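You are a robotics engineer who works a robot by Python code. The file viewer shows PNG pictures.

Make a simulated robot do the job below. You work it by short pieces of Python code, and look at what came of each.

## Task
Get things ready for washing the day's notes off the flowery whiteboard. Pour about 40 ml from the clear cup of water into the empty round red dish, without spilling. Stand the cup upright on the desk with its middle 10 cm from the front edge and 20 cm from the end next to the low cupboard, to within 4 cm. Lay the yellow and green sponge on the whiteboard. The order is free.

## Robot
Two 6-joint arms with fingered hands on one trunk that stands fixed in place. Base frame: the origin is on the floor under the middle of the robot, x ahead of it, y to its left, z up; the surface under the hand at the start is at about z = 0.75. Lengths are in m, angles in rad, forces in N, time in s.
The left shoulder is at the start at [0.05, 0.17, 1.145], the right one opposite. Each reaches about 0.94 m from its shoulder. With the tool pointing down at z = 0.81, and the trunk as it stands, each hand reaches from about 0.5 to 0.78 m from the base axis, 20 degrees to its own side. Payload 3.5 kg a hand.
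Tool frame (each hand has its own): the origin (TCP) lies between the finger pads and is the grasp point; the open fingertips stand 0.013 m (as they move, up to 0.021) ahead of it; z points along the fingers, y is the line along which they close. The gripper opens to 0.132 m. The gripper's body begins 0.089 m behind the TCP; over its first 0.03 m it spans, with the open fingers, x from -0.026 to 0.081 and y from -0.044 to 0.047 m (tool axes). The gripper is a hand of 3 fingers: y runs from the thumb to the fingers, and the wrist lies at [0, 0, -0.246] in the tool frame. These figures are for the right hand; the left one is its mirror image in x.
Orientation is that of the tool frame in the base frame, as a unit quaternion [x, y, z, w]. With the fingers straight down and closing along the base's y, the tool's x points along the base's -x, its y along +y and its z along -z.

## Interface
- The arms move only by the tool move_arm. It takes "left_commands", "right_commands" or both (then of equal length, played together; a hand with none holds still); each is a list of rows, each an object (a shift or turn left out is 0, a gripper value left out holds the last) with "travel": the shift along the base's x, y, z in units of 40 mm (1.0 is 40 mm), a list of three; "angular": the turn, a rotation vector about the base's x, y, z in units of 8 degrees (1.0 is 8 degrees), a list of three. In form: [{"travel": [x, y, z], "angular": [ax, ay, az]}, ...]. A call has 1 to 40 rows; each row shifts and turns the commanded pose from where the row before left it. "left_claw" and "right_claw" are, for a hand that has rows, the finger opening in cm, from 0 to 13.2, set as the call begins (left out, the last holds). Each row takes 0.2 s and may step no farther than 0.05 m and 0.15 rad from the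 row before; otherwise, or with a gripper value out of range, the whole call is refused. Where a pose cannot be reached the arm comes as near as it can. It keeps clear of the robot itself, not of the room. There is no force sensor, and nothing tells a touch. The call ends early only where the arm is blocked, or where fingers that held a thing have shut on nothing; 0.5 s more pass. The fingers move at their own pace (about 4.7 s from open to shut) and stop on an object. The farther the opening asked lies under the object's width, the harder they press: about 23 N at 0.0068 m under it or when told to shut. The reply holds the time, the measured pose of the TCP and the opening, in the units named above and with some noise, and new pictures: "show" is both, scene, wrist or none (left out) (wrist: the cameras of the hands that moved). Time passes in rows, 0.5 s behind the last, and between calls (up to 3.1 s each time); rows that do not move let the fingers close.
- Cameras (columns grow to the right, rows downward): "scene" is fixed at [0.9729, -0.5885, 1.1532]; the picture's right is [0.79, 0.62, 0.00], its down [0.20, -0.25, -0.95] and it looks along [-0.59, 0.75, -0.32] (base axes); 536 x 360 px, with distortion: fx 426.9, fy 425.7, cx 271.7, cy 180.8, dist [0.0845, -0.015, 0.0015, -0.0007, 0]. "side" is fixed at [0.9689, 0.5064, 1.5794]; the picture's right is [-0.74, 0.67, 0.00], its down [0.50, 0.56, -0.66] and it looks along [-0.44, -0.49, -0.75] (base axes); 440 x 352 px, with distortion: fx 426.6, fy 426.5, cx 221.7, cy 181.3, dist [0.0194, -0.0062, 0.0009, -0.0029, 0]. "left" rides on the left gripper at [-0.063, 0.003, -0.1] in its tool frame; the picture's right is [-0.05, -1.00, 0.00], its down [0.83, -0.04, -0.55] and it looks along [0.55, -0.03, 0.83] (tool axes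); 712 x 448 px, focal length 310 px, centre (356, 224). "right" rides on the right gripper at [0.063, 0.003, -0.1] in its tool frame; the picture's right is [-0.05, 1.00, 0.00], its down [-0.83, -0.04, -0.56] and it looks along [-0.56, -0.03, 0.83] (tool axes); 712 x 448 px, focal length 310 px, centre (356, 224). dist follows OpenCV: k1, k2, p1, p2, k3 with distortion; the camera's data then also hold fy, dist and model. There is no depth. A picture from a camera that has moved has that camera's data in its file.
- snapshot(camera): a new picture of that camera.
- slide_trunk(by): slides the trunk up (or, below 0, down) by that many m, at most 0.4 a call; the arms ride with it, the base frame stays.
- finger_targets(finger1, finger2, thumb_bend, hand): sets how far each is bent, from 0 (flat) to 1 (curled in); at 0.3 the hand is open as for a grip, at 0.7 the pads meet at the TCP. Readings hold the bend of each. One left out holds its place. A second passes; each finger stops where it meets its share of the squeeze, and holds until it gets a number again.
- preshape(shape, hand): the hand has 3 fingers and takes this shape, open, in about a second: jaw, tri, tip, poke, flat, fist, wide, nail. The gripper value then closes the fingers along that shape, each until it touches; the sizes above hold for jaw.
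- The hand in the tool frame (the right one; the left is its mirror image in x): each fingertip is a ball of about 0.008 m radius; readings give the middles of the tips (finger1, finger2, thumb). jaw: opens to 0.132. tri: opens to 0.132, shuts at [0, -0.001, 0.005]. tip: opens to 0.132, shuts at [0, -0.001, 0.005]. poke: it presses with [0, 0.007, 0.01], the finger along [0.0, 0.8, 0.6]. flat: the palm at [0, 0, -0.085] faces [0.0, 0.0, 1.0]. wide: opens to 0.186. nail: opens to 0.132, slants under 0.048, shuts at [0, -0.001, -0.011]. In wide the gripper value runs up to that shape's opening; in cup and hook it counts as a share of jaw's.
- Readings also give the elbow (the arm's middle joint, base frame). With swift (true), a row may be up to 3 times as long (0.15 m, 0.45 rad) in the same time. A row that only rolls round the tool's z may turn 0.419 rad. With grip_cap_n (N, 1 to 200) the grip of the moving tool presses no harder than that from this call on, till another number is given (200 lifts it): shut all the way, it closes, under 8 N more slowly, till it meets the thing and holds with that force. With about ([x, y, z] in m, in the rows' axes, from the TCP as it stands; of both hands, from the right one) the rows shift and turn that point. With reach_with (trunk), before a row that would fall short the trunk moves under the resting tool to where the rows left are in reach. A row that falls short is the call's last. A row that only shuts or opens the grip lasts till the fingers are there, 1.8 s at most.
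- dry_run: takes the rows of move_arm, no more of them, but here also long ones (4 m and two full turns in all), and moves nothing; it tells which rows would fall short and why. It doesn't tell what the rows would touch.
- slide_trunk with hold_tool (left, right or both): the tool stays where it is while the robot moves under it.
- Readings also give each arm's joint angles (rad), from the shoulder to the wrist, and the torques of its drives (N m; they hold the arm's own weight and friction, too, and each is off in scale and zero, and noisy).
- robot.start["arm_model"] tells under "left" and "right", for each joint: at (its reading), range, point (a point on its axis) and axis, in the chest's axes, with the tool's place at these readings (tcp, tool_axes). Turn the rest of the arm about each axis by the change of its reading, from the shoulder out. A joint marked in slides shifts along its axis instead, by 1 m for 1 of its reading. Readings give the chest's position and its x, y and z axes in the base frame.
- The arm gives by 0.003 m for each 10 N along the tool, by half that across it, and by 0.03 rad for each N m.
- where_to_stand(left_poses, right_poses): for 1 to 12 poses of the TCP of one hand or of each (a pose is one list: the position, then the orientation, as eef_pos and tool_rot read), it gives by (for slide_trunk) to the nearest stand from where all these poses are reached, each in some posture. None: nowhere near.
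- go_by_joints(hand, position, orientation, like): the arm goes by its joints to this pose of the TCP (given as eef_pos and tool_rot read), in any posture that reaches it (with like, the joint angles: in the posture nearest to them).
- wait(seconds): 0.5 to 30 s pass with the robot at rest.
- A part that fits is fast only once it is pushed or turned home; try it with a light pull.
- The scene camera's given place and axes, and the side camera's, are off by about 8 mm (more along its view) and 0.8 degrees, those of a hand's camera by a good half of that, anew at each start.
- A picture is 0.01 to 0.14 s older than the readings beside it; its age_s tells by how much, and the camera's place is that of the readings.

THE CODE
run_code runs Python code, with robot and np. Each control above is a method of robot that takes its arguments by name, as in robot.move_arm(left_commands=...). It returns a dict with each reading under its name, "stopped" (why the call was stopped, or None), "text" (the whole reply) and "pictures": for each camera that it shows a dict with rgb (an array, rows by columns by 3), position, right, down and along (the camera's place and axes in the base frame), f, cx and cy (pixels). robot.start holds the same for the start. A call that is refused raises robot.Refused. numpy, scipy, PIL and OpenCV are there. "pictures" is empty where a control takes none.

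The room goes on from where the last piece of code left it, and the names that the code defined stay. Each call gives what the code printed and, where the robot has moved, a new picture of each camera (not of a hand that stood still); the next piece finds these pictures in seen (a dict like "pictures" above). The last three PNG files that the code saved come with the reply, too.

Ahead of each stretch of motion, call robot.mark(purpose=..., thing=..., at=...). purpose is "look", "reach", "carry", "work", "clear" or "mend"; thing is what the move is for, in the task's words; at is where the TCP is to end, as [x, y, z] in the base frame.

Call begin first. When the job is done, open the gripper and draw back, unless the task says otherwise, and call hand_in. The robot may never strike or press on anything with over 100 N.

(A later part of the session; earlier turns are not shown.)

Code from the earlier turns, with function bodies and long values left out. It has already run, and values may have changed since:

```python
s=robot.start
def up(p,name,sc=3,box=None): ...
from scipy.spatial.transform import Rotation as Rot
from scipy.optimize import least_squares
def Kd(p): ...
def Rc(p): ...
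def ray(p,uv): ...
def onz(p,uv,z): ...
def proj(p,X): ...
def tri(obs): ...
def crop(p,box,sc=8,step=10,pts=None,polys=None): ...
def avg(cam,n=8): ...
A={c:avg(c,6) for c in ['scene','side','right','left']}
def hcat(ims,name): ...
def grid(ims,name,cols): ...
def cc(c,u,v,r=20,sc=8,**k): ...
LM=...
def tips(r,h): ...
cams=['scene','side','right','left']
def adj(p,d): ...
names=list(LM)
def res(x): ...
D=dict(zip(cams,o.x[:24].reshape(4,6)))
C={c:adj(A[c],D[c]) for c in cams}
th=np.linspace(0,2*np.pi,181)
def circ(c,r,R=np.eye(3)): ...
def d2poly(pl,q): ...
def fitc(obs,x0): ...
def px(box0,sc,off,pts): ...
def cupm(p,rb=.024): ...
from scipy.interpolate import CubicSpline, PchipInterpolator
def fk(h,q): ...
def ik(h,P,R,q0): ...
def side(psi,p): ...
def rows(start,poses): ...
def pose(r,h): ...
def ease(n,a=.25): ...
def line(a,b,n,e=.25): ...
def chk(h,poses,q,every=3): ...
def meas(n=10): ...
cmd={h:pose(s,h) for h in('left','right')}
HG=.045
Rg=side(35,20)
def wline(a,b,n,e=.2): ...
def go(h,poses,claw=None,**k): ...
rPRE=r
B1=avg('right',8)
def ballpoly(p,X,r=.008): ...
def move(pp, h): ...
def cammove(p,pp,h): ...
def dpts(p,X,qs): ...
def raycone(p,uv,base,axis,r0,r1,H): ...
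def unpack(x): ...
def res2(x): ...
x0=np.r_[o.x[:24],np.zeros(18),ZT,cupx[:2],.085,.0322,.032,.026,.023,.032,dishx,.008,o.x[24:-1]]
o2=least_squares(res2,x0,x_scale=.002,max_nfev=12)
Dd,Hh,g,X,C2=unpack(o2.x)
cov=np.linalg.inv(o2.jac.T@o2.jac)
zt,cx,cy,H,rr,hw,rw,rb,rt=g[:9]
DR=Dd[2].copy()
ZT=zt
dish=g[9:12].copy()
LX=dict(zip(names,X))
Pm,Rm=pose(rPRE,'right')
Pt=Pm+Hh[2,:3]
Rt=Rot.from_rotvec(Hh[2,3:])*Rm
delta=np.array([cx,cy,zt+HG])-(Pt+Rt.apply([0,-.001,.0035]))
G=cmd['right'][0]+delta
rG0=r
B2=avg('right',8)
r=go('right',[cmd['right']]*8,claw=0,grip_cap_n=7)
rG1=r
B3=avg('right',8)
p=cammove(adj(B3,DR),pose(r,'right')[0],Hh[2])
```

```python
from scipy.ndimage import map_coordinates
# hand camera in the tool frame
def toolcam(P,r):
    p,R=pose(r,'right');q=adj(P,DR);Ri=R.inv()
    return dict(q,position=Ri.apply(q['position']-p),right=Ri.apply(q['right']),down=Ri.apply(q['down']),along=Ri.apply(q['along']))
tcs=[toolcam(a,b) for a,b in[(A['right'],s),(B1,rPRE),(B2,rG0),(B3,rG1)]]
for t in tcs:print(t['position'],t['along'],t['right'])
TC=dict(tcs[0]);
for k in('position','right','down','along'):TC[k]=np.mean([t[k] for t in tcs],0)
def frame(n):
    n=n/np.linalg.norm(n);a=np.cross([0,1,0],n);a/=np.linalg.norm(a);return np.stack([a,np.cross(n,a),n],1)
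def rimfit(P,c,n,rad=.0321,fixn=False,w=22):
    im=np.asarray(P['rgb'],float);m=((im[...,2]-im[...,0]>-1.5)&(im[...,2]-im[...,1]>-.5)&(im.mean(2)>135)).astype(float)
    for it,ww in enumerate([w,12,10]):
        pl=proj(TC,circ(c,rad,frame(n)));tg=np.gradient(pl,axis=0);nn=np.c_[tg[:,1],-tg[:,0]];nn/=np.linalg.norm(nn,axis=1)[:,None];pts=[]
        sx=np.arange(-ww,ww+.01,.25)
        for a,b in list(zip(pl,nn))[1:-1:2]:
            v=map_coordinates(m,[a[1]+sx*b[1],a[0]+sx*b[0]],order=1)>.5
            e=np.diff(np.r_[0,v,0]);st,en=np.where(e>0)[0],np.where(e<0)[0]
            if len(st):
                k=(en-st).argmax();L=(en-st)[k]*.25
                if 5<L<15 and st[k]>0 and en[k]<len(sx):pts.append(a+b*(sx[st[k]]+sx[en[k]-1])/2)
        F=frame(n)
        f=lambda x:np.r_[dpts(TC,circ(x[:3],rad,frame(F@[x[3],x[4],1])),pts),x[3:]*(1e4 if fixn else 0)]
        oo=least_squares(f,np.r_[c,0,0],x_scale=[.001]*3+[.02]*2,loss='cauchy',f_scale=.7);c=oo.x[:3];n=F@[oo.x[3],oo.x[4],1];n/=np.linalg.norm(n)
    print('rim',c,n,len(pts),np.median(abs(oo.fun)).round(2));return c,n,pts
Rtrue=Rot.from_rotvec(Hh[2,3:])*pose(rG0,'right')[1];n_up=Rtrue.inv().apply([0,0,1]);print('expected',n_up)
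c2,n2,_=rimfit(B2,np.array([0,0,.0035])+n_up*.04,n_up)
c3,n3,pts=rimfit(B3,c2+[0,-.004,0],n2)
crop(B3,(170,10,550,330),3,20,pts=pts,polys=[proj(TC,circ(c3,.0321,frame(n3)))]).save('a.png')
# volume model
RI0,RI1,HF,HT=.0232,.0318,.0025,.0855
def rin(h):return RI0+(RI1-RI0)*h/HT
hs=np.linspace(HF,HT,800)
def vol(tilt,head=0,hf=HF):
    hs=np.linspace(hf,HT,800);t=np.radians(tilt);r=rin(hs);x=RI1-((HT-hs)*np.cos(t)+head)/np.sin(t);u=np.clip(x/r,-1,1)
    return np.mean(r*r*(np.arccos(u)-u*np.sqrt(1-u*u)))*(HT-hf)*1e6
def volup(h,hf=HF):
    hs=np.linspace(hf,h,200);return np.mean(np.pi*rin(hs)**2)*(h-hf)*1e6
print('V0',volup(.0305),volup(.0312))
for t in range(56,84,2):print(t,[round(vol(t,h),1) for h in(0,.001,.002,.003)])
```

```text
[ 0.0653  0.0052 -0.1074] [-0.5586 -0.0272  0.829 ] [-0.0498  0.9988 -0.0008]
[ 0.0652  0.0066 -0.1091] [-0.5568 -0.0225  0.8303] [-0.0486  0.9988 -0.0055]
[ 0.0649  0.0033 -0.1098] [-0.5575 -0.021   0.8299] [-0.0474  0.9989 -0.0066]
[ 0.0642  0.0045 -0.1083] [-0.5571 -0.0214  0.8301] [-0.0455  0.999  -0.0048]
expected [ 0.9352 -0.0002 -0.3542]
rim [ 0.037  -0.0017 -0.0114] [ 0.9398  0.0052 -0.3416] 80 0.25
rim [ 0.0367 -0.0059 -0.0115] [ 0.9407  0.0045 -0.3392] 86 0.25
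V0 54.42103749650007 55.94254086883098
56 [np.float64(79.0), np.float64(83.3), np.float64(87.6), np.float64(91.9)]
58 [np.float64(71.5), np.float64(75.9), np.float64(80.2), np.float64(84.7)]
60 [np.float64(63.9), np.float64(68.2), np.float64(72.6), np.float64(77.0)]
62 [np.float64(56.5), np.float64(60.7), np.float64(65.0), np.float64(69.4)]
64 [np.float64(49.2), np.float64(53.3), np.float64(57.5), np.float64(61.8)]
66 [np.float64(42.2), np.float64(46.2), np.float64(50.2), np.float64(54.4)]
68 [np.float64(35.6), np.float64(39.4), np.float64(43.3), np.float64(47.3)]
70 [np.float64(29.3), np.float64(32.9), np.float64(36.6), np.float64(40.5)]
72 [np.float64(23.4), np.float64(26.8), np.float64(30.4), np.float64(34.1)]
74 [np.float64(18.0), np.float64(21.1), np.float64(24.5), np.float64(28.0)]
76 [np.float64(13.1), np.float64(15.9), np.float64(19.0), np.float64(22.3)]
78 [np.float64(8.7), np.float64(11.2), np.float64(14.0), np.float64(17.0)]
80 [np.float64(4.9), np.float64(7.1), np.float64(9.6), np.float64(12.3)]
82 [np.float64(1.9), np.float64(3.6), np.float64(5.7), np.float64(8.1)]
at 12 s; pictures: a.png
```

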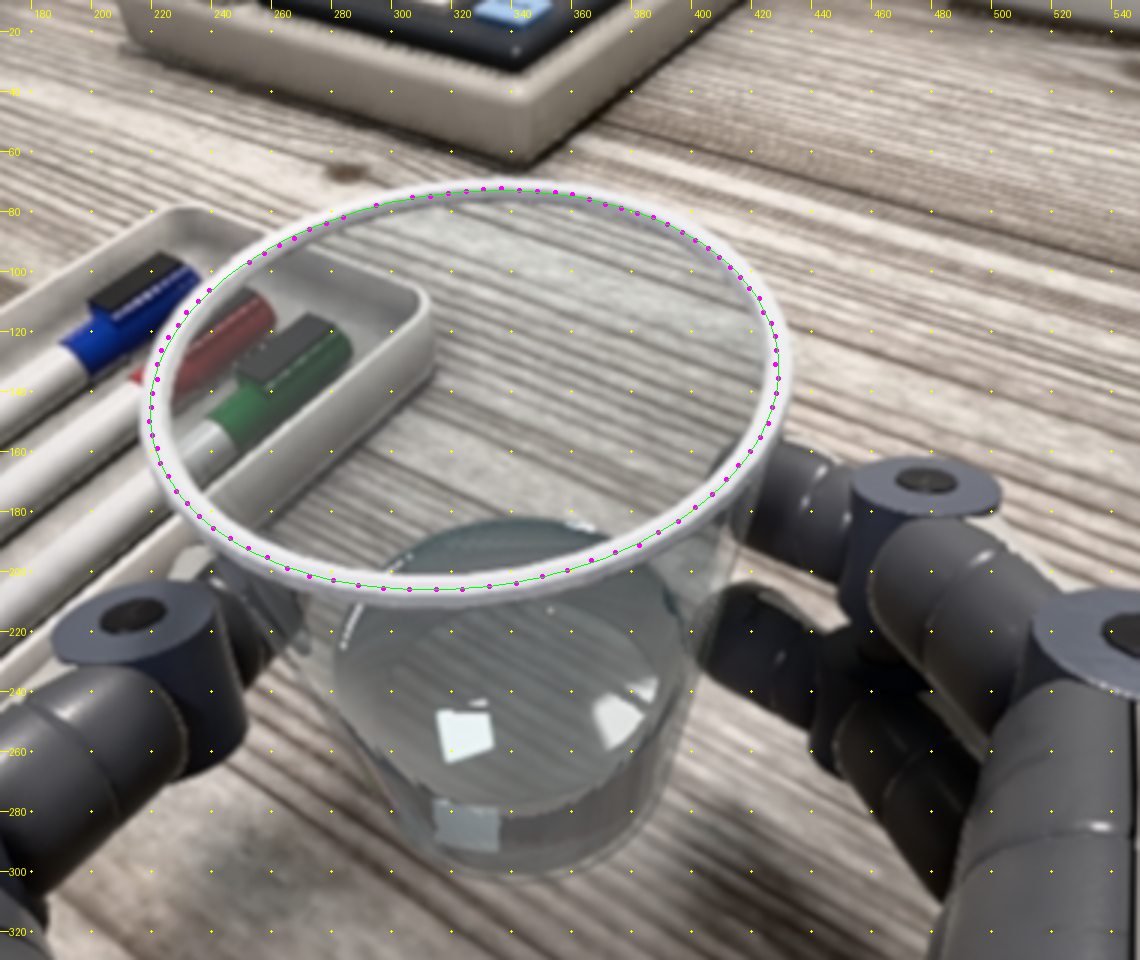

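```python
def onx(uv,x):
    o_,v=ray(TC,uv);return o_+v*(x-o_[0])/v[0]
j1,j2=onx((214,214),.0115),onx((119,277),.0125);print(j1,j2,onx((478,169),.0235),onx((553,222),.0245))
thumb=[np.array([0,-.039,.004]),j1*[0,1,1],j2*[0,1,1],np.array([0,-.025,-.095])]
sph=[(a+(b-a)*t,.0095) for a,b in zip(thumb[:-1],thumb[1:]) for t in np.linspace(0,1,6)]+[(thumb[1],.015),(thumb[2],.017),(np.array([.063,0,-.1]),.028)]
def ddish(X):
    X=np.atleast_2d(X);a=np.linalg.norm(X[:,:2]-dish[:2],axis=1)-.0448;b=X[:,2]-dish[2]-.001
    return np.where((a<0)&(b<0),np.maximum(a,b),np.hypot(np.maximum(a,0),np.maximum(b,0)))
cT,nT=c3.copy(),n3.copy()
def cuppts(c,n): return np.vstack([circ(c-n*(.084-h),.0245+.0092*h/.084,frame(n))[::5] for h in np.linspace(0,.084,20)])
def align(a,b):
    v=np.cross(a,b);s_=np.linalg.norm(v);return Rot.from_rotvec(v/max(s_,1e-12)*np.arctan2(s_,a@b))
def upright(psi):
    R=side(psi,20);return align(R.apply(nT),np.array([0,0,1.]))*R
BK=PchipInterpolator([0,25,50,60,80],[.085,.045,.020,.016,.015]);HZ=PchipInterpolator([0,25,50,60,70,80],[.088,.060,.034,.026,.020,.016])
OFF=np.zeros(3)
def pourpose(t,psi=68,dd=118):
    d=np.array([np.cos(np.radians(dd)),np.sin(np.radians(dd)),0]);T=Rot.from_rotvec(np.cross([0,0,1],d)*np.radians(t));R=T*upright(psi)
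    lip=dish-d*BK(t)+[0,0,float(HZ(t))];return lip-T.apply(d*.032)-R.apply(cT)+OFF,R
for psi,dd in[(68,118),(70,125),(65,120)]:
    print(psi,dd);L=[pourpose(t,psi,dd) for t in(0,20,35,50,60,70,78)]
    chk('right',L,rG1['right_joint angles'],1)
    print([(round(min(ddish(p+R.apply(c))[0]-a for c,a in sph),3),round(ddish(p+R.apply(cuppts(cT,nT))).min(),3),round((p+R.apply(cuppts(cT,nT)))[:,2].min()-ZT,3)) for p,R in L])
```

```text
[ 0.0115 -0.0454 -0.0195] [ 0.0125 -0.0579 -0.0503] [ 0.0235  0.0413 -0.0192] [ 0.0245  0.0474 -0.0511]
68 118
0 [ 0.611 -0.008  0.846] w [ 0.524 -0.222  0.929] [ 0.11  1.15 -0.    0.1   1.35 -1.19 -0.34]
1 [0.6   0.012 0.839] w [ 0.496 -0.169  0.968] [-0.    1.19 -0.    0.06  1.15 -0.94 -0.4 ]
2 [0.594 0.025 0.836] w [ 0.472 -0.124  0.989] [-0.11  1.22 -0.    0.03  0.95 -0.74 -0.38]
3 [0.588 0.036 0.835] w [ 0.446 -0.075  1.002] [-0.23  1.24 -0.    0.01  0.63 -0.55 -0.22]
4 [0.585 0.041 0.836] w [ 0.43  -0.044  1.006] [-0.32  1.24 -0.    0.    0.3  -0.46 -0.  ]
5 [0.584 0.044 0.839] w [ 0.414 -0.015  1.007] [-0.4   1.24 -0.   -0.   -0.12 -0.42  0.31]
6 [0.582 0.047 0.842] w [0.401 0.009 1.004] [-0.47  1.23 -0.   -0.   -0.47 -0.44  0.57]
[(np.float64(0.058), np.float64(0.048), np.float64(0.051)), (np.float64(0.031), np.float64(0.033), np.float64(0.036)), (np.float64(0.017), np.float64(0.021), np.float64(0.031)), (np.float64(0.008), np.float64(0.012), np.float64(0.032)), (np.float64(0.006), np.float64(0.01), np.float64(0.037)), (np.float64(0.007), np.float64(0.01), np.float64(0.045)), (np.float64(0.009), np.float64(0.011), np.float64(0.053))]
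70 125
0 [0.623 0.    0.846] w [ 0.544 -0.217  0.929] [ 0.1   1.16  0.    0.12  1.34 -1.21 -0.33]
1 [0.61  0.019 0.839] w [ 0.51  -0.169  0.962] [-0.    1.2   0.    0.08  1.18 -0.97 -0.45]
2 [0.602 0.03  0.836] w [ 0.482 -0.128  0.98 ] [-0.09  1.21  0.    0.04  1.03 -0.77 -0.5 ]
3 [0.595 0.04  0.835] w [ 0.452 -0.086  0.99 ] [-0.2   1.21  0.    0.02  0.83 -0.55 -0.47]
4 [0.592 0.045 0.836] w [ 0.433 -0.059  0.992] [-0.28  1.21  0.    0.01  0.6  -0.41 -0.36]
5 [0.59  0.048 0.839] w [ 0.415 -0.034  0.992] [-0.35  1.2  -0.   -0.    0.22 -0.31 -0.09]
6 [0.588 0.051 0.842] w [ 0.401 -0.013  0.989] [-0.42  1.19 -0.   -0.01 -0.26 -0.27  0.3 ]
[(np.float64(0.056), np.float64(0.048), np.float64(0.051)), (np.float64(0.029), np.float64(0.033), np.float64(0.036)), (np.float64(0.015), np.float64(0.021), np.float64(0.031)), (np.float64(0.005), np.float64(0.012), np.float64(0.032)), (np.float64(0.004), np.float64(0.01), np.float64(0.037)), (np.float64(0.005), np.float64(0.01), np.float64(0.045)), (np.float64(0.007), np.float64(0.011), np.float64(0.053))]
65 120
0 [ 0.614 -0.006  0.846] w [ 0.516 -0.215  0.929] [ 0.1   1.14  0.    0.1   1.37 -1.13 -0.33]
1 [0.603 0.014 0.839] w [ 0.487 -0.164  0.962] [-0.01  1.18  0.    0.05  1.2  -0.88 -0.43]
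2 [0.596 0.026 0.836] w [ 0.462 -0.121  0.98 ] [-0.12  1.19  0.    0.03  1.03 -0.67 -0.44]
3 [0.59  0.037 0.835] w [ 0.436 -0.077  0.99 ] [-0.24  1.2   0.    0.01  0.74 -0.46 -0.33]
4 [0.587 0.042 0.836] w [ 0.42  -0.048  0.992] [-0.32  1.2  -0.   -0.    0.4  -0.35 -0.1 ]
5 [0.585 0.045 0.839] w [ 0.404 -0.021  0.992] [-0.4   1.19  0.   -0.01 -0.12 -0.3   0.31]
6 [0.583 0.048 0.842] w [0.392 0.    0.989] [-0.46  1.18  0.   -0.01 -0.58 -0.31  0.69]
[(np.float64(0.056), np.float64(0.048), np.float64(0.051)), (np.float64(0.029), np.float64(0.033), np.float64(0.036)), (np.float64(0.015), np.float64(0.021), np.float64(0.031)), (np.float64(0.005), np.float64(0.012), np.float64(0.032)), (np.float64(0.004), np.float64(0.01), np.float64(0.037)), (np.float64(0.005), np.float64(0.01), np.float64(0.045)), (np.float64(0.007), np.float64(0.011), np.float64(0.053))]
at 12 s; pictures: none, as the robot has not moved
```

```python
PSI,DD=80,115
L=[pourpose(t,PSI,DD) for t in(0,20,35,50,60,70,80)]
chk('right',L,rG1['right_joint angles'],1)
def clr(L): return [(round(min(ddish(p+R.apply(c))[0]-a for c,a in sph)*1000),round(ddish(p+R.apply(cuppts(cT,nT))).min()*1000),round(((p+R.apply(cuppts(cT,nT)))[:,2].min()-ZT)*1000)) for p,R in L]
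print(clr(L))
# carry: lift, swing over, and start to tilt on arrival
G0,R0=cmd['right']
kt=[0,6,12,18,23,28,34]
kp=np.array([G0,G0+[-.006,.001,.045],[.69,-.08,.856],pourpose(3,PSI,DD)[0],pourpose(22,PSI,DD)[0],pourpose(40,PSI,DD)[0],pourpose(52,PSI,DD)[0]])
pp=PchipInterpolator([-1]+kt+[35],np.vstack([kp[:1],kp,kp[-1:]]))
ps=PchipInterpolator([0,3,22,35],[35,35,PSI,PSI]);tl=PchipInterpolator([0,15,18,23,28,34,35],[0,0,3,22,40,52,52])
dvec=np.array([np.cos(np.radians(DD)),np.sin(np.radians(DD)),0]);ax=np.cross([0,0,1],dvec)
path2=[(pp(i),Rot.from_rotvec(ax*np.radians(tl(i)))*(upright(float(ps(i))) if i>3 else R0)) for i in range(1,35)]
chk('right',path2,rG1['right_joint angles'],3);print(clr(path2))
print([round(np.linalg.norm(b[0]-a[0])*1000) for a,b in zip([cmd['right']]+path2,path2)])
print(robot.dry_run(right_commands=rows(cmd['right'],path2+[pourpose(t,PSI,DD) for t in(58,64,70,76,81)]))['text'])
```

```text
0 [ 0.606 -0.009  0.846] w [ 0.566 -0.237  0.929] [ 0.13  1.18  0.    0.14  1.26 -1.4  -0.36]
1 [0.597 0.011 0.838] w [ 0.539 -0.18   0.982] [ 0.02  1.25  0.    0.1   1.02 -1.17 -0.37]
2 [0.591 0.024 0.835] w [ 0.516 -0.129  1.012] [-0.08  1.3   0.    0.07  0.79 -1.   -0.3 ]
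3 [0.586 0.035 0.834] w [ 0.489 -0.074  1.033] [-0.21  1.33 -0.    0.04  0.48 -0.86 -0.14]
4 [0.583 0.04  0.835] w [ 0.472 -0.037  1.041] [-0.3   1.34 -0.    0.03  0.23 -0.8   0.01]
5 [0.582 0.043 0.838] w [ 0.455 -0.001  1.044] [-0.39  1.35 -0.    0.03 -0.05 -0.77  0.19]
6 [0.58  0.048 0.842] w [0.438 0.036 1.043] [-0.49  1.34 -0.    0.03 -0.32 -0.8   0.37]
[(63, 48, 51), (37, 33, 36), (24, 21, 31), (15, 12, 32), (13, 10, 37), (14, 10, 45), (16, 11, 56)]
0 [ 0.754 -0.137  0.8  ] w [ 0.564 -0.269  0.884] [ 0.19  1.11 -0.    0.17  1.55 -0.74 -0.31]
3 [ 0.751 -0.136  0.827] w [ 0.562 -0.27   0.911] [ 0.19  1.15 -0.    0.15  1.51 -0.75 -0.26]
6 [ 0.744 -0.133  0.846] w [ 0.567 -0.282  0.929] [ 0.21  1.18 -0.    0.15  1.44 -0.85 -0.22]
9 [ 0.714 -0.104  0.854] w [ 0.562 -0.278  0.937] [ 0.21  1.19 -0.    0.14  1.39 -0.99 -0.24]
12 [ 0.676 -0.068  0.855] w [ 0.558 -0.267  0.939] [ 0.19  1.19 -0.    0.14  1.35 -1.13 -0.27]
15 [ 0.624 -0.025  0.849] w [ 0.542 -0.241  0.934] [ 0.15  1.17 -0.    0.12  1.32 -1.24 -0.33]
18 [ 0.602 -0.001  0.843] w [ 0.546 -0.218  0.943] [ 0.1   1.19 -0.    0.12  1.23 -1.29 -0.37]
21 [0.597 0.01  0.839] w [ 0.542 -0.186  0.976] [ 0.04  1.24 -0.    0.1   1.05 -1.2  -0.37]
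24 [0.593 0.02  0.836] w [ 0.524 -0.148  1.002] [-0.04  1.28 -0.    0.08  0.87 -1.06 -0.33]
27 [0.589 0.028 0.834] w [ 0.507 -0.111  1.02 ] [-0.13  1.31 -0.    0.06  0.69 -0.95 -0.26]
30 [0.586 0.034 0.834] w [ 0.493 -0.081  1.031] [-0.19  1.33 -0.    0.05  0.53 -0.87 -0.17]
33 [0.585 0.036 0.834] w [ 0.486 -0.066  1.035] [-0.23  1.33  0.    0.04  0.43 -0.84 -0.11]
[(191, 230, 4), (192, 230, 12), (193, 231, 21), (194, 231, 32), (196, 231, 41), (198, 230, 47), (197, 225, 50), (191, 215, 53), (183, 202, 56), (172, 185, 59), (158, 168, 60), (146, 152, 61), (130, 134, 60), (111, 113, 58), (92, 91, 56), (76, 70, 53), (64, 55, 50), (56, 46, 48), (51, 41, 45), (47, 38, 42), (43, 36, 39), (39, 34, 37), (35, 31, 35), (32, 28, 33), (28, 25, 32), (25, 22, 31), (22, 20, 31), (20, 18, 31), (19, 16, 31), (17, 15, 32), (16, 13, 32), (15, 12, 33), (15, 12, 33), (14, 12, 33)]
[3, 7, 10, 10, 9, 6, 6, 11, 15, 17, 17, 17, 18, 22, 23, 22, 18, 11, 6, 5, 4, 4, 4, 4, 4, 4, 3, 2, 2, 2, 2, 1, 1, 0]
every row is in reach
right fingertips at the last pose, as now bent (base frame): [[0.603, 0.068, 0.856], [0.608, 0.045, 0.858], [0.55, 0.038, 0.818]]
at 12 s; pictures: scene, side
```

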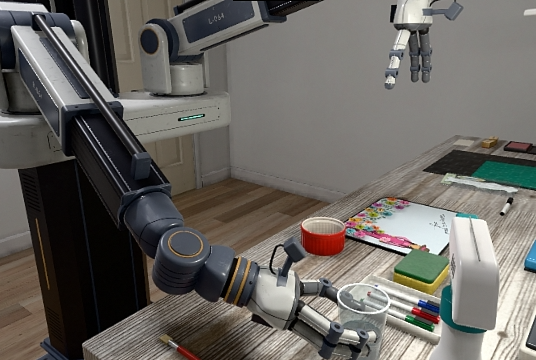

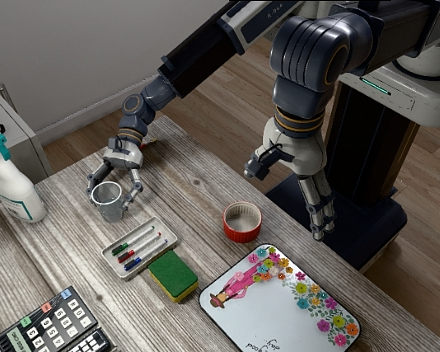

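```python
robot.mark(purpose='carry',thing='clear cup of water',at=[float(v) for v in path2[-1][0]])
r=go('right',path2[:6],show='wrist')
c4,n4,_=rimfit(r['pictures']['right'],cT,nT)
if r['stopped'] is None and np.linalg.norm(c4-cT)<.004 and np.degrees(np.arccos(n4@nT))<4:
    r=go('right',path2[6:])
def look(r):
    global E,cN,nN
    E={c:avg(c,6) for c in cams}
    cN,nN,pts=rimfit(E['right'],cT,nT)
    Q={c:dict(C[c],rgb=E[c]['rgb']) for c in('scene','side','left')}
    return Q
Q=look(r)
P,R=pose(r,'right')
def ov(p): return [proj(p,P+R.apply(circ(cN,.0321,frame(nN)))),proj(p,circ(dish,.0421))]
hcat([crop(Q['scene'],(285,170,385,270),6,polys=ov(Q['scene'])),crop(Q['side'],(185,150,275,250),6,polys=ov(Q['side'])),crop(Q['left'],(435,80,595,200),5,polys=ov(Q['left']))],'a.png')
crop(E['right'],(100,0,600,400),3,20,polys=[proj(TC,circ(cN,.0321,frame(nN))),proj(TC,R.inv().apply(circ(dish,.0421)-P))]).save('b.png')
```

```text
t 14.1 stopped None pos [ 0.7449 -0.1362  0.8429] err [-0.0028 -0.0007  0.0008] rot err deg [0.13 0.3  0.21] w 0.0537 tips [[0.0122, 0.0329, 0.0047], [-0.0121, 0.031, 0.0052], [0.0003, -0.0393, 0.0039]] q [0.209, 1.18, 0.0, 0.147, 1.452, -0.813, -0.218] chest [0.0006, 0.0009, 1.1435]
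rim [ 0.0365 -0.0059 -0.0111] [ 0.9365  0.0044 -0.3507] 76 0.25
t 20.0 stopped None pos [0.5839 0.0363 0.8355] err [-0.0012  0.0001  0.0015] rot err deg [-0.11  0.14  0.08] w 0.0535 tips [[0.0122, 0.0329, 0.0047], [-0.0121, 0.031, 0.0052], [0.0003, -0.0393, 0.0039]] q [-0.236, 1.337, 0.0, 0.04, 0.426, -0.845, -0.105] chest [0.0004, 0.0013, 1.1436]
rim [ 0.0364 -0.0056 -0.0126] [ 0.9359  0.0048 -0.3522] 60 0.18
at 21 s; pictures: scene, right, side, a.png, b.png
```

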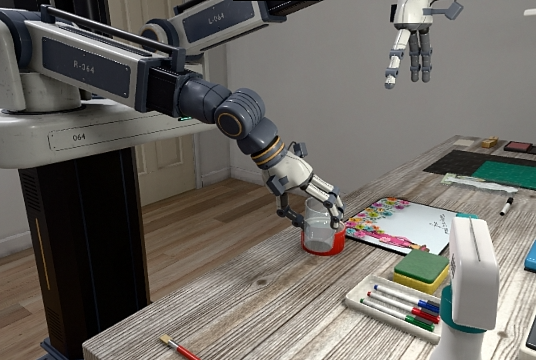

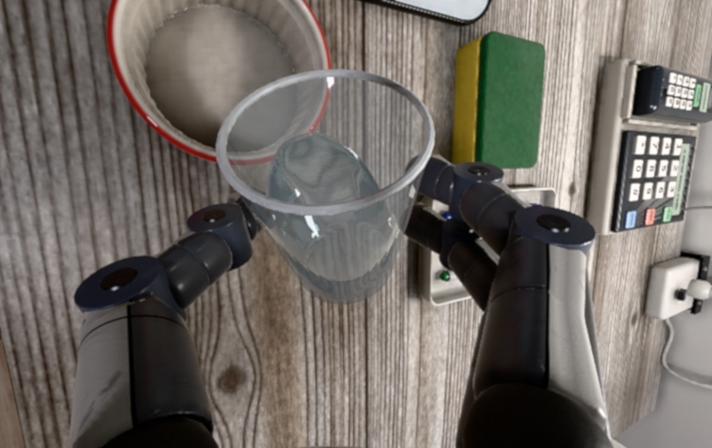

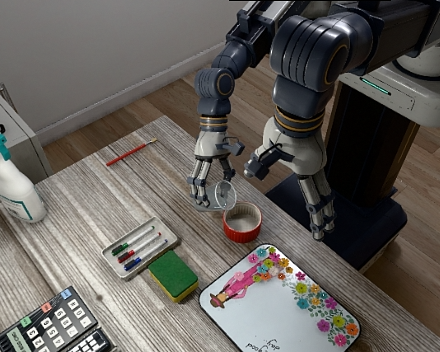

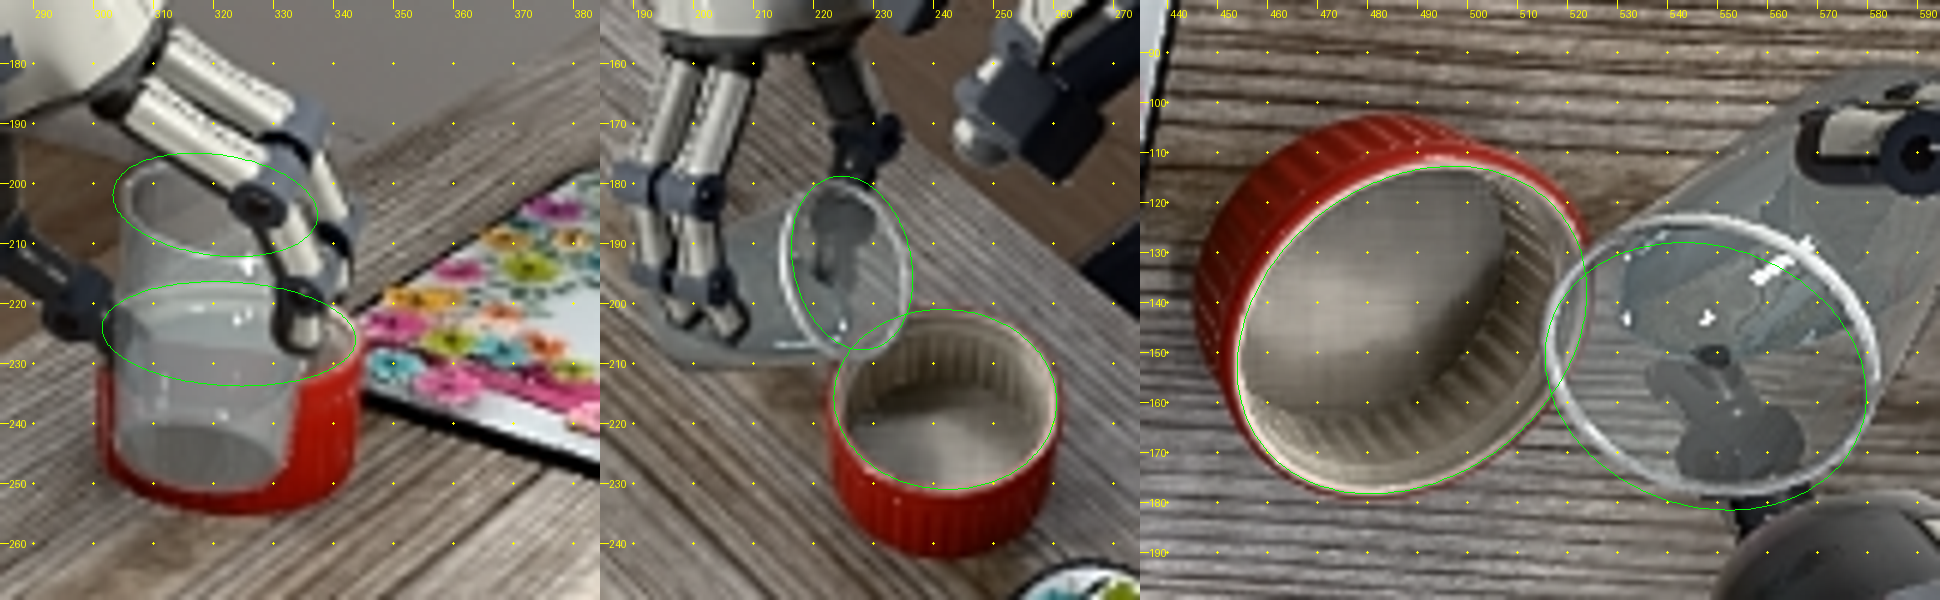

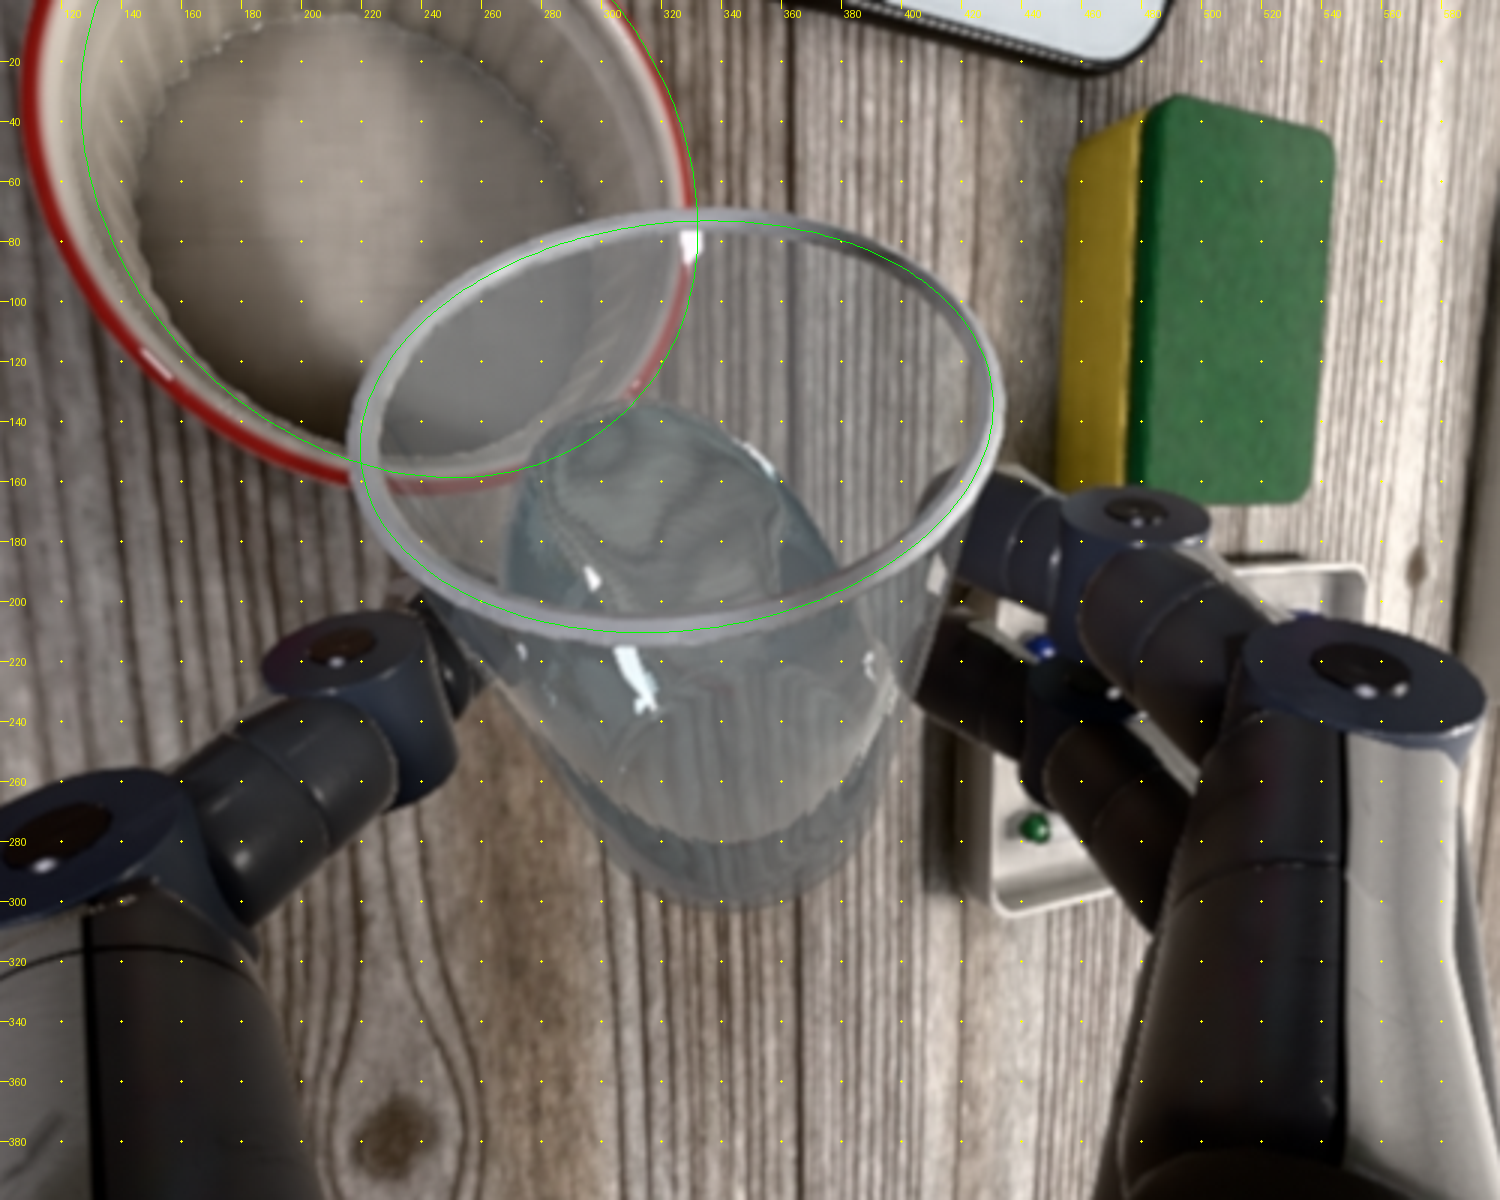

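```python
E52=E;r52=r
def rimfit(P,c,n,rad=.0321,fixn=False,w=14):
    im=np.asarray(P['rgb'],float);gI=im[...,2]
    for it in range(3):
        pl=proj(TC,circ(c,rad,frame(n)));tg=np.gradient(pl,axis=0);nn=np.c_[tg[:,1],-tg[:,0]];nn/=np.linalg.norm(nn,axis=1)[:,None];pts=[]
        sx=np.arange(-9,9.01,.25)
        for a,b in list(zip(pl,nn))[1:-1:2]:
            v=np.gradient(map_coordinates(gI,[a[1]+sx*b[1],a[0]+sx*b[0]],order=3))*4
            i=np.where(sx<-1.5,v,-99).argmax();j=np.where(sx>1.5,v,99).argmin()
            if v[i]>6 and v[j]<-6 and 6<sx[j]-sx[i]<12:pts.append(a+b*(sx[i]+sx[j])/2)
        F=frame(n)
        f=lambda x:np.r_[dpts(TC,circ(x[:3],rad,frame(F@[x[3],x[4],1])),pts)]
        oo=least_squares(f,np.r_[c,0,0],x_scale=[.001]*3+[.02]*2,loss='cauchy',f_scale=.5);c=oo.x[:3];n=F@[oo.x[3],oo.x[4],1];n/=np.linalg.norm(n)
    print('rim',c,n,len(pts),np.median(abs(oo.fun)).round(2));return c,n,pts
rimfit(B2,c2,n2);rimfit(B3,c3,n3);cN,nN,pts=rimfit(E['right'],cN,nN)
P,R=pose(r,'right')
dobs=px((100,0),3,0,[(50,30),(47,120),(70,240),(125,330),(200,403),(290,452),(440,477),(650,340),(680,190),(655,90),(610,15)])
lobs=px((435,80),5,1140,[(1550,340),(1575,270),(1640,228),(1710,220),(1790,245),(1850,300),(1876,375),(1850,450),(1790,485),(1720,491),(1640,465),(1580,412)])
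sobs=px((185,150),6,600,[(783,245),(800,195),(835,180),(880,205),(905,270),(895,330),(860,353),(820,338),(793,295)])
def basecam(P,R):return dict(TC,position=P+R.apply(TC['position']),right=R.apply(TC['right']),down=R.apply(TC['down']),along=R.apply(TC['along']))
def f(h):
    P1=P+h[:3];R1=Rot.from_rotvec(h[3:])*R;bc=basecam(P1,R1);rimw=P1+R1.apply(circ(cN,.0321,frame(nN)))
    return np.r_[np.array(dpts(bc,circ(dish,.0421),dobs))/2,(proj(bc,LX['knot'])[0]-(231,378))/1.5,(proj(bc,LX['mg'])[0]-(445,275.5))/1.5,(proj(bc,LX['knot2'])[0]-(571.5,189))/1.5,np.array(dpts(C['left'],rimw,lobs))/.7,np.array(dpts(C['side'],rimw,sobs))/.7,h/np.array([.004]*3+[.008]*3)]
oo=least_squares(f,np.zeros(6),x_scale=.001);h52=oo.x;print(h52,oo.fun.round(1))
P1=P+h52[:3];R1=Rot.from_rotvec(h52[3:])*R
def state(P1,R1,c,n):
    a=R1.apply(n);t=np.degrees(np.arccos(a[2]));dn=-np.array([0,0,1.])+a*a[2];dn/=np.linalg.norm(dn);lip=P1+R1.apply(c)+dn*.032
    print('tilt',round(t,2),'dir',np.degrees(np.arctan2(a[1],a[0])).round(1),'lip-dish',lip-dish);return t
tt=state(P1,R1,cN,nN)
HC=.0843 # height of the band's middle over the cup's foot
def outline(c,n,up,head):
    F=frame(n);u=F.T@up;base=c-n*HC;st=np.hypot(u[0],u[1]);lev=HT*u[2]-RI1*st+head
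    e=np.cos(th)*u[0]+np.sin(th)*u[1];k=(RI1-RI0)/HT;h=(lev-RI0*e)/(u[2]+k*e);h=np.minimum(h,HT)
    X=np.c_[rin(h)*np.cos(th),rin(h)*np.sin(th),h];X=X[h>=HF];X=np.vstack([X,X[:1]+1e-6])
    return base+X@F.T
wobs=px((100,0),3,0,[(506,570),(512,490),(535,435),(580,405),(630,397),(690,412),(750,450),(800,505),(835,560)])
upT=R1.inv().apply([0,0,1])
oo=least_squares(lambda x:dpts(TC,outline(cN,nN,upT,x[0]),wobs),[-.009],x_scale=.001);print('head',oo.x,oo.fun.round(1),'V',vol(tt,oo.x[0]))
q=dict(E['right']);q['rgb']=np.clip((q['rgb']-50)*2.2,0,255)
crop(q,(200,55,450,315),5,20,pts=pts,polys=[proj(TC,outline(cN,nN,upT,oo.x[0])),proj(TC,circ(cN-nN*HC,.0243,frame(nN)))]).save('a.png')
w3=px((170,10),4,0,[(445,900),(465,990),(530,1060),(670,1098),(800,1062),(885,985),(915,880),(895,795),(800,710),(690,688),(590,712),(478,805)])
oo=least_squares(lambda x:dpts(TC,circ(c3-n3*x[0]+frame(n3)@[0,x[2],0],x[1],frame(n3)),w3),[.053,.026,0],x_scale=.001);print('upright level below rim, r',oo.x,oo.fun.round(1),volup(HC-oo.x[0]))
q=dict(B3);q['rgb']=np.clip((q['rgb']-50)*2.2,0,255)
crop(q,(200,55,450,315),5,20,polys=[proj(TC,circ(c3-n3*HC,.0243,frame(n3))),proj(TC,circ(c3-n3*oo.x[0],oo.x[1],frame(n3))),proj(TC,circ(c3+n3*.001,.0312,frame(n3)))]).save('b.png')
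```

```text
rim [ 0.0372 -0.0015 -0.0108] [ 0.9398  0.0004 -0.3417] 80 0.15
rim [ 0.037  -0.0056 -0.011 ] [ 0.9383 -0.0059 -0.3457] 74 0.15
rim [ 0.0365 -0.0054 -0.0123] [ 0.9336  0.0028 -0.3584] 65 0.29
[ 0.0041 -0.0001  0.0003 -0.0028  0.0024 -0.001 ] [-0.2 -0.6  1.   1.1  1.2  0.7  0.1 -0.1  1.2  1.4  0.9  0.2  0.4 -0.8  0.3  0.4 -0.3  0.3  0.3  0.3  0.6  0.3 -0.4 -0.2  1.   0.4 -0.2 -0.9 -1.1
 -0.1  0.5  0.5  0.7  0.3  0.2 -0.7 -0.8 -0.8  1.  -0.   0.1 -0.3  0.3 -0.1]
tilt 51.21 dir 115.7 lip-dish [ 0.0107 -0.0173  0.0352]
head [-0.0121] [-0.8  0.4  1.6 -0.3 -1.  -0.8  0.1  0.4  1. ] V 50.65666112728372
upright level below rim, r [0.054  0.0272 0.0003] [-1.4 -0.4  1.   1.5  0.4 -0.7 -1.8 -0.4  1.4  1.9  0.7 -1.3] 54.06728199639523
at 21 s; pictures: a.png, b.png
```

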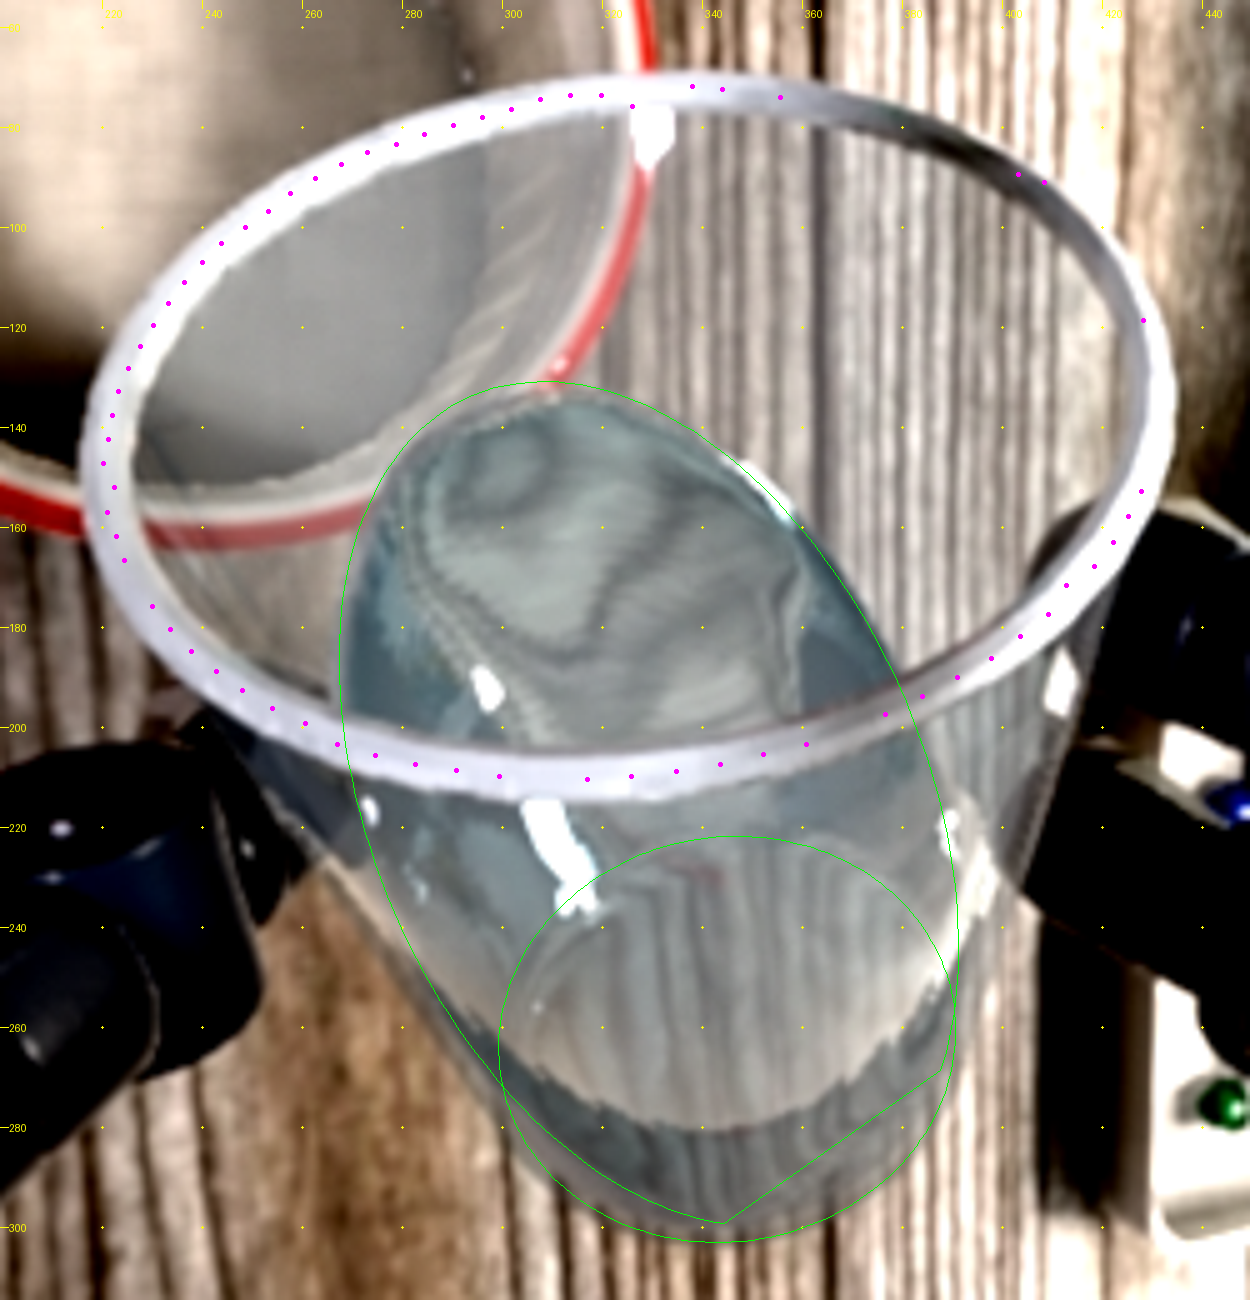

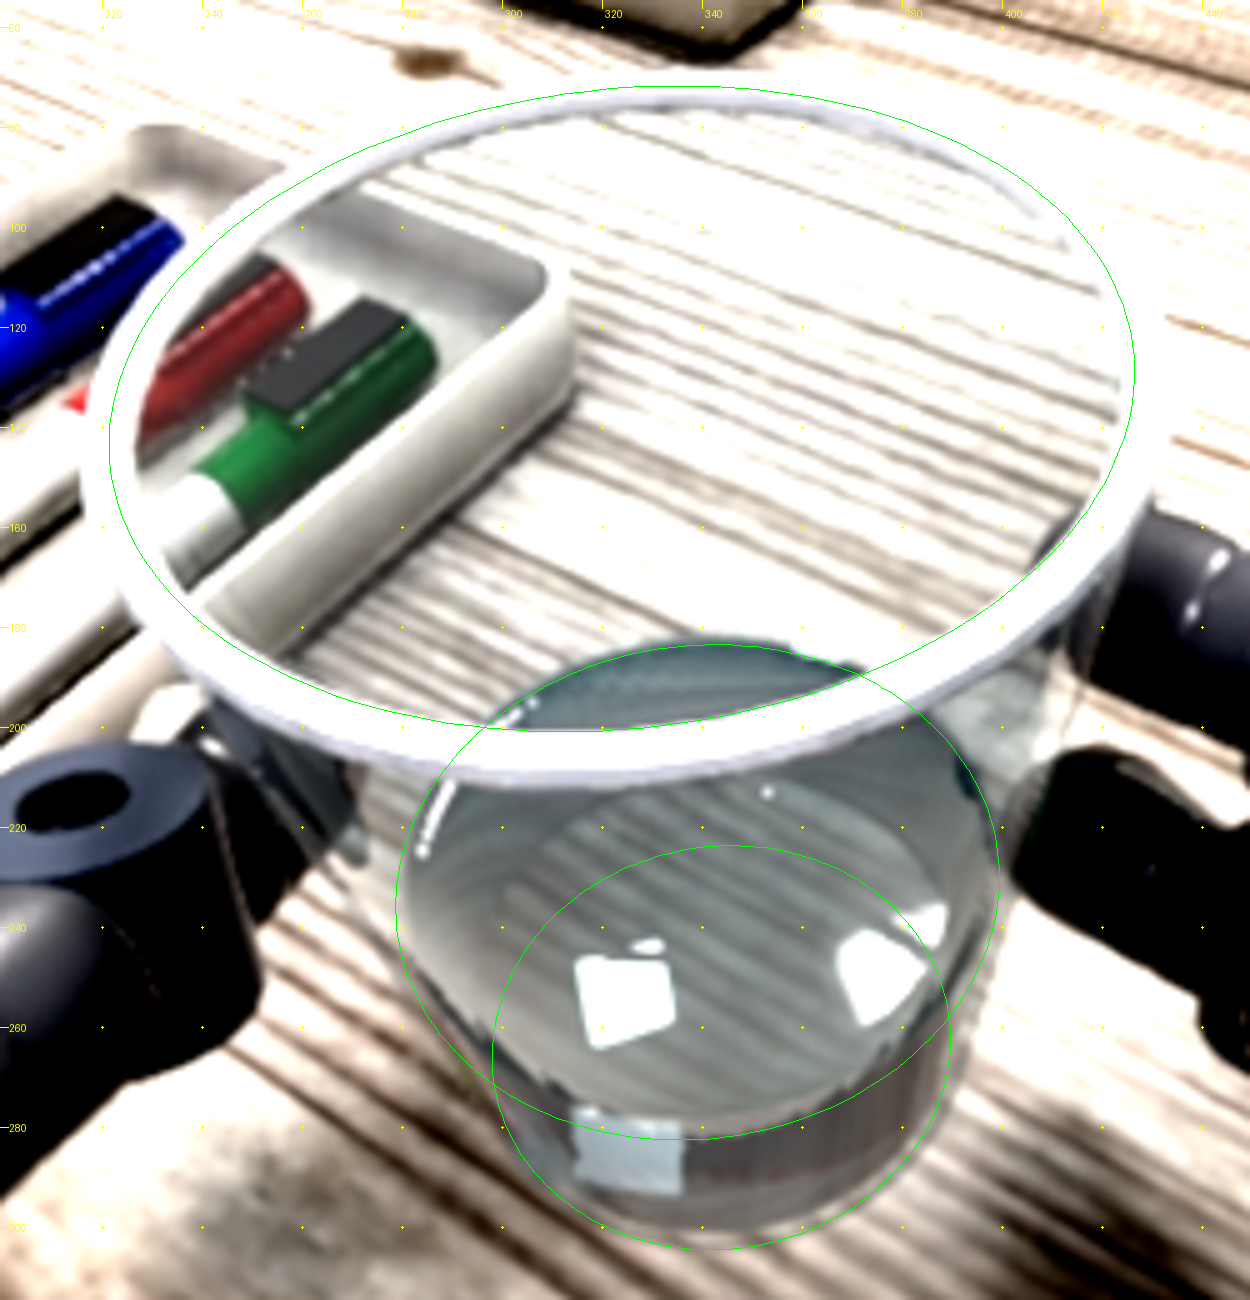

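```python
ts=[53,55,57,59,60.5]+list(np.arange(61.5,75.5,.85))+[75.8,76.3]
path3=[]
for i,t in enumerate(ts):
    OFF=np.array([-.0025,0,-.001])*min(1,(i+1)/4);path3.append(pourpose(t,PSI,DD))
robot.mark(purpose='work',thing='pour water from the clear cup into the round red dish',at=[float(v) for v in path3[-1][0]])
r=go('right',path3,show='wrist');up(r['pictures']['right'],'c.png',3,(100,0,500,320));rP=r
```

```text
t 25.8 stopped None pos [0.5759 0.0459 0.8392] err [-0.0022 -0.     -0.0001] rot err deg [0.02 0.21 0.12] w 0.0535 tips [[0.0122, 0.0329, 0.0047], [-0.0121, 0.031, 0.0052], [0.0003, -0.0393, 0.0039]] q [-0.456, 1.347, 0.0, 0.026, -0.22, -0.785, 0.305] chest [0.0004, 0.0013, 1.1436]
at 26 s; pictures: scene, right, side, c.png
```

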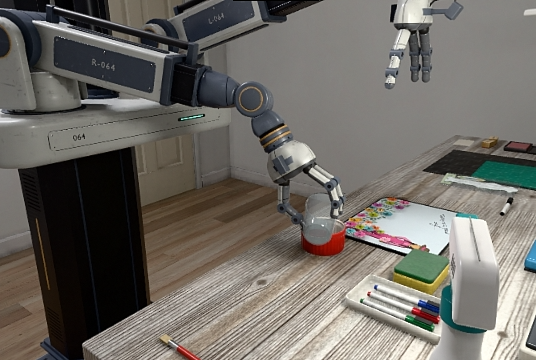

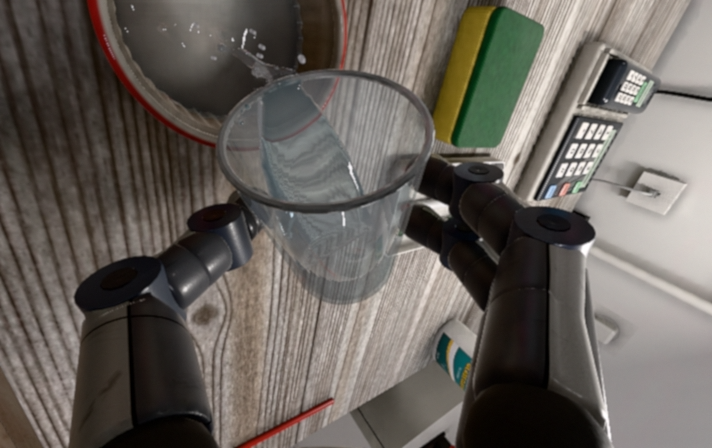

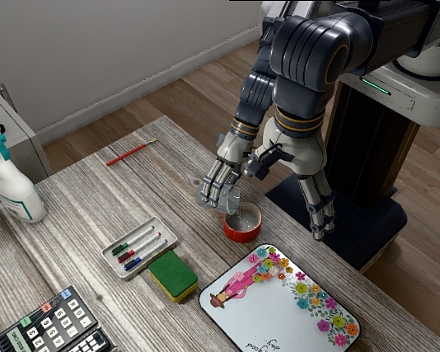

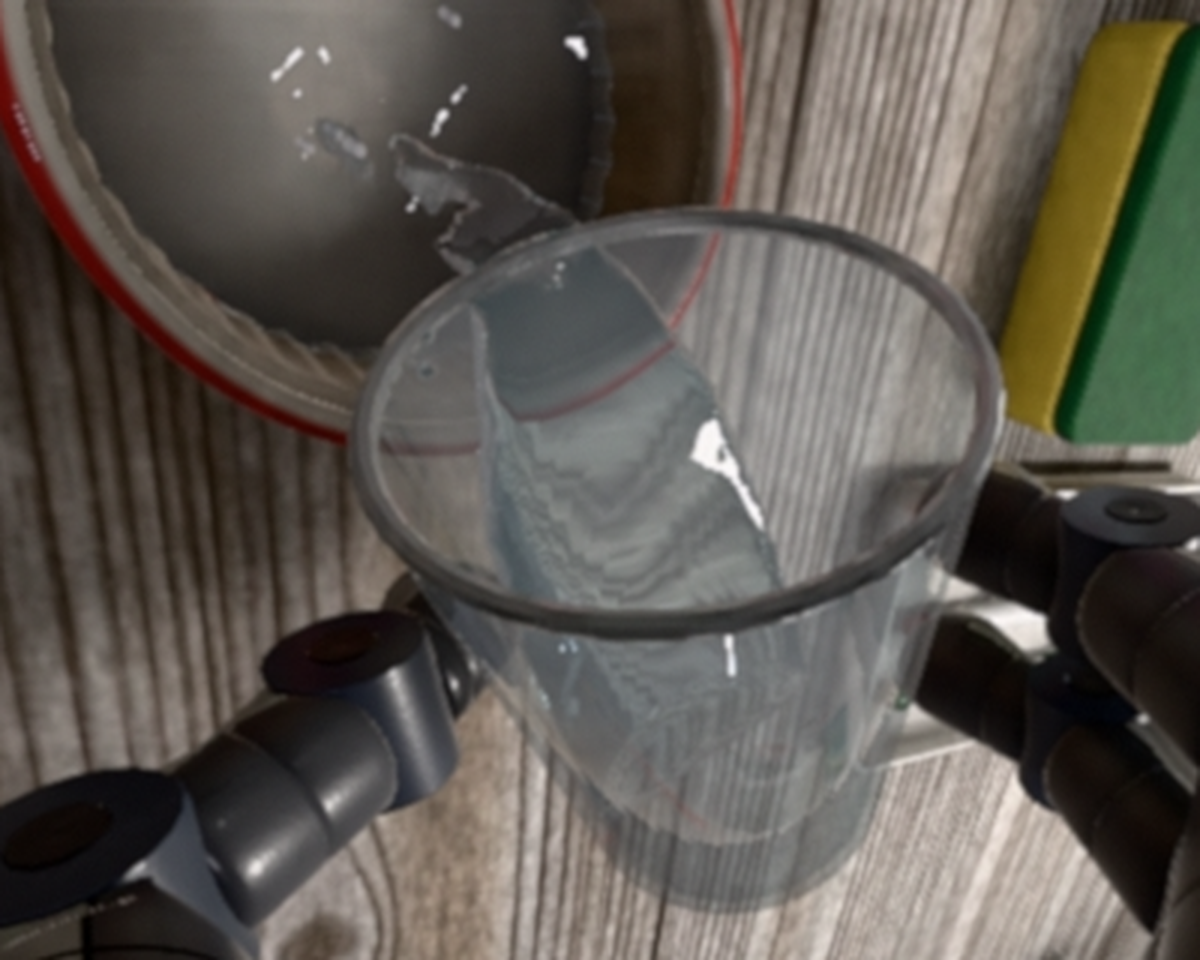

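```python
E76={c:avg(c,4) for c in('right','left')}
P,R=pose(rP,'right');P1=P+h52[:3];R1=Rot.from_rotvec(h52[3:])*R
q=dict(E76['right']);q['rgb']=np.clip((q['rgb']-40)*2.2,0,255)
crop(q,(200,45,450,315),5,20).save('a.png')
tt=state(P1,R1,cN,nN);upT=R1.inv().apply([0,0,1])
crop(q,(200,45,450,315),5,20,polys=[proj(TC,outline(cN,nN,upT,h)) for h in(0,.003)]+[proj(TC,circ(cN,.0321,frame(nN))),proj(TC,circ(cN-nN*HC,.0243,frame(nN)))]).save('b.png')
print([round(vol(tt,h),1) for h in(0,.001,.002,.003,.004)])
crop(E76['left'],(435,80,615,200),8).save('c.png')
```

```text
tilt 75.37 dir 115.7 lip-dish [ 0.0054 -0.0135  0.0176]
[np.float64(14.6), np.float64(17.5), np.float64(20.7), np.float64(24.0), np.float64(27.6)]
at 29 s; pictures: a.png, b.png, c.png
```

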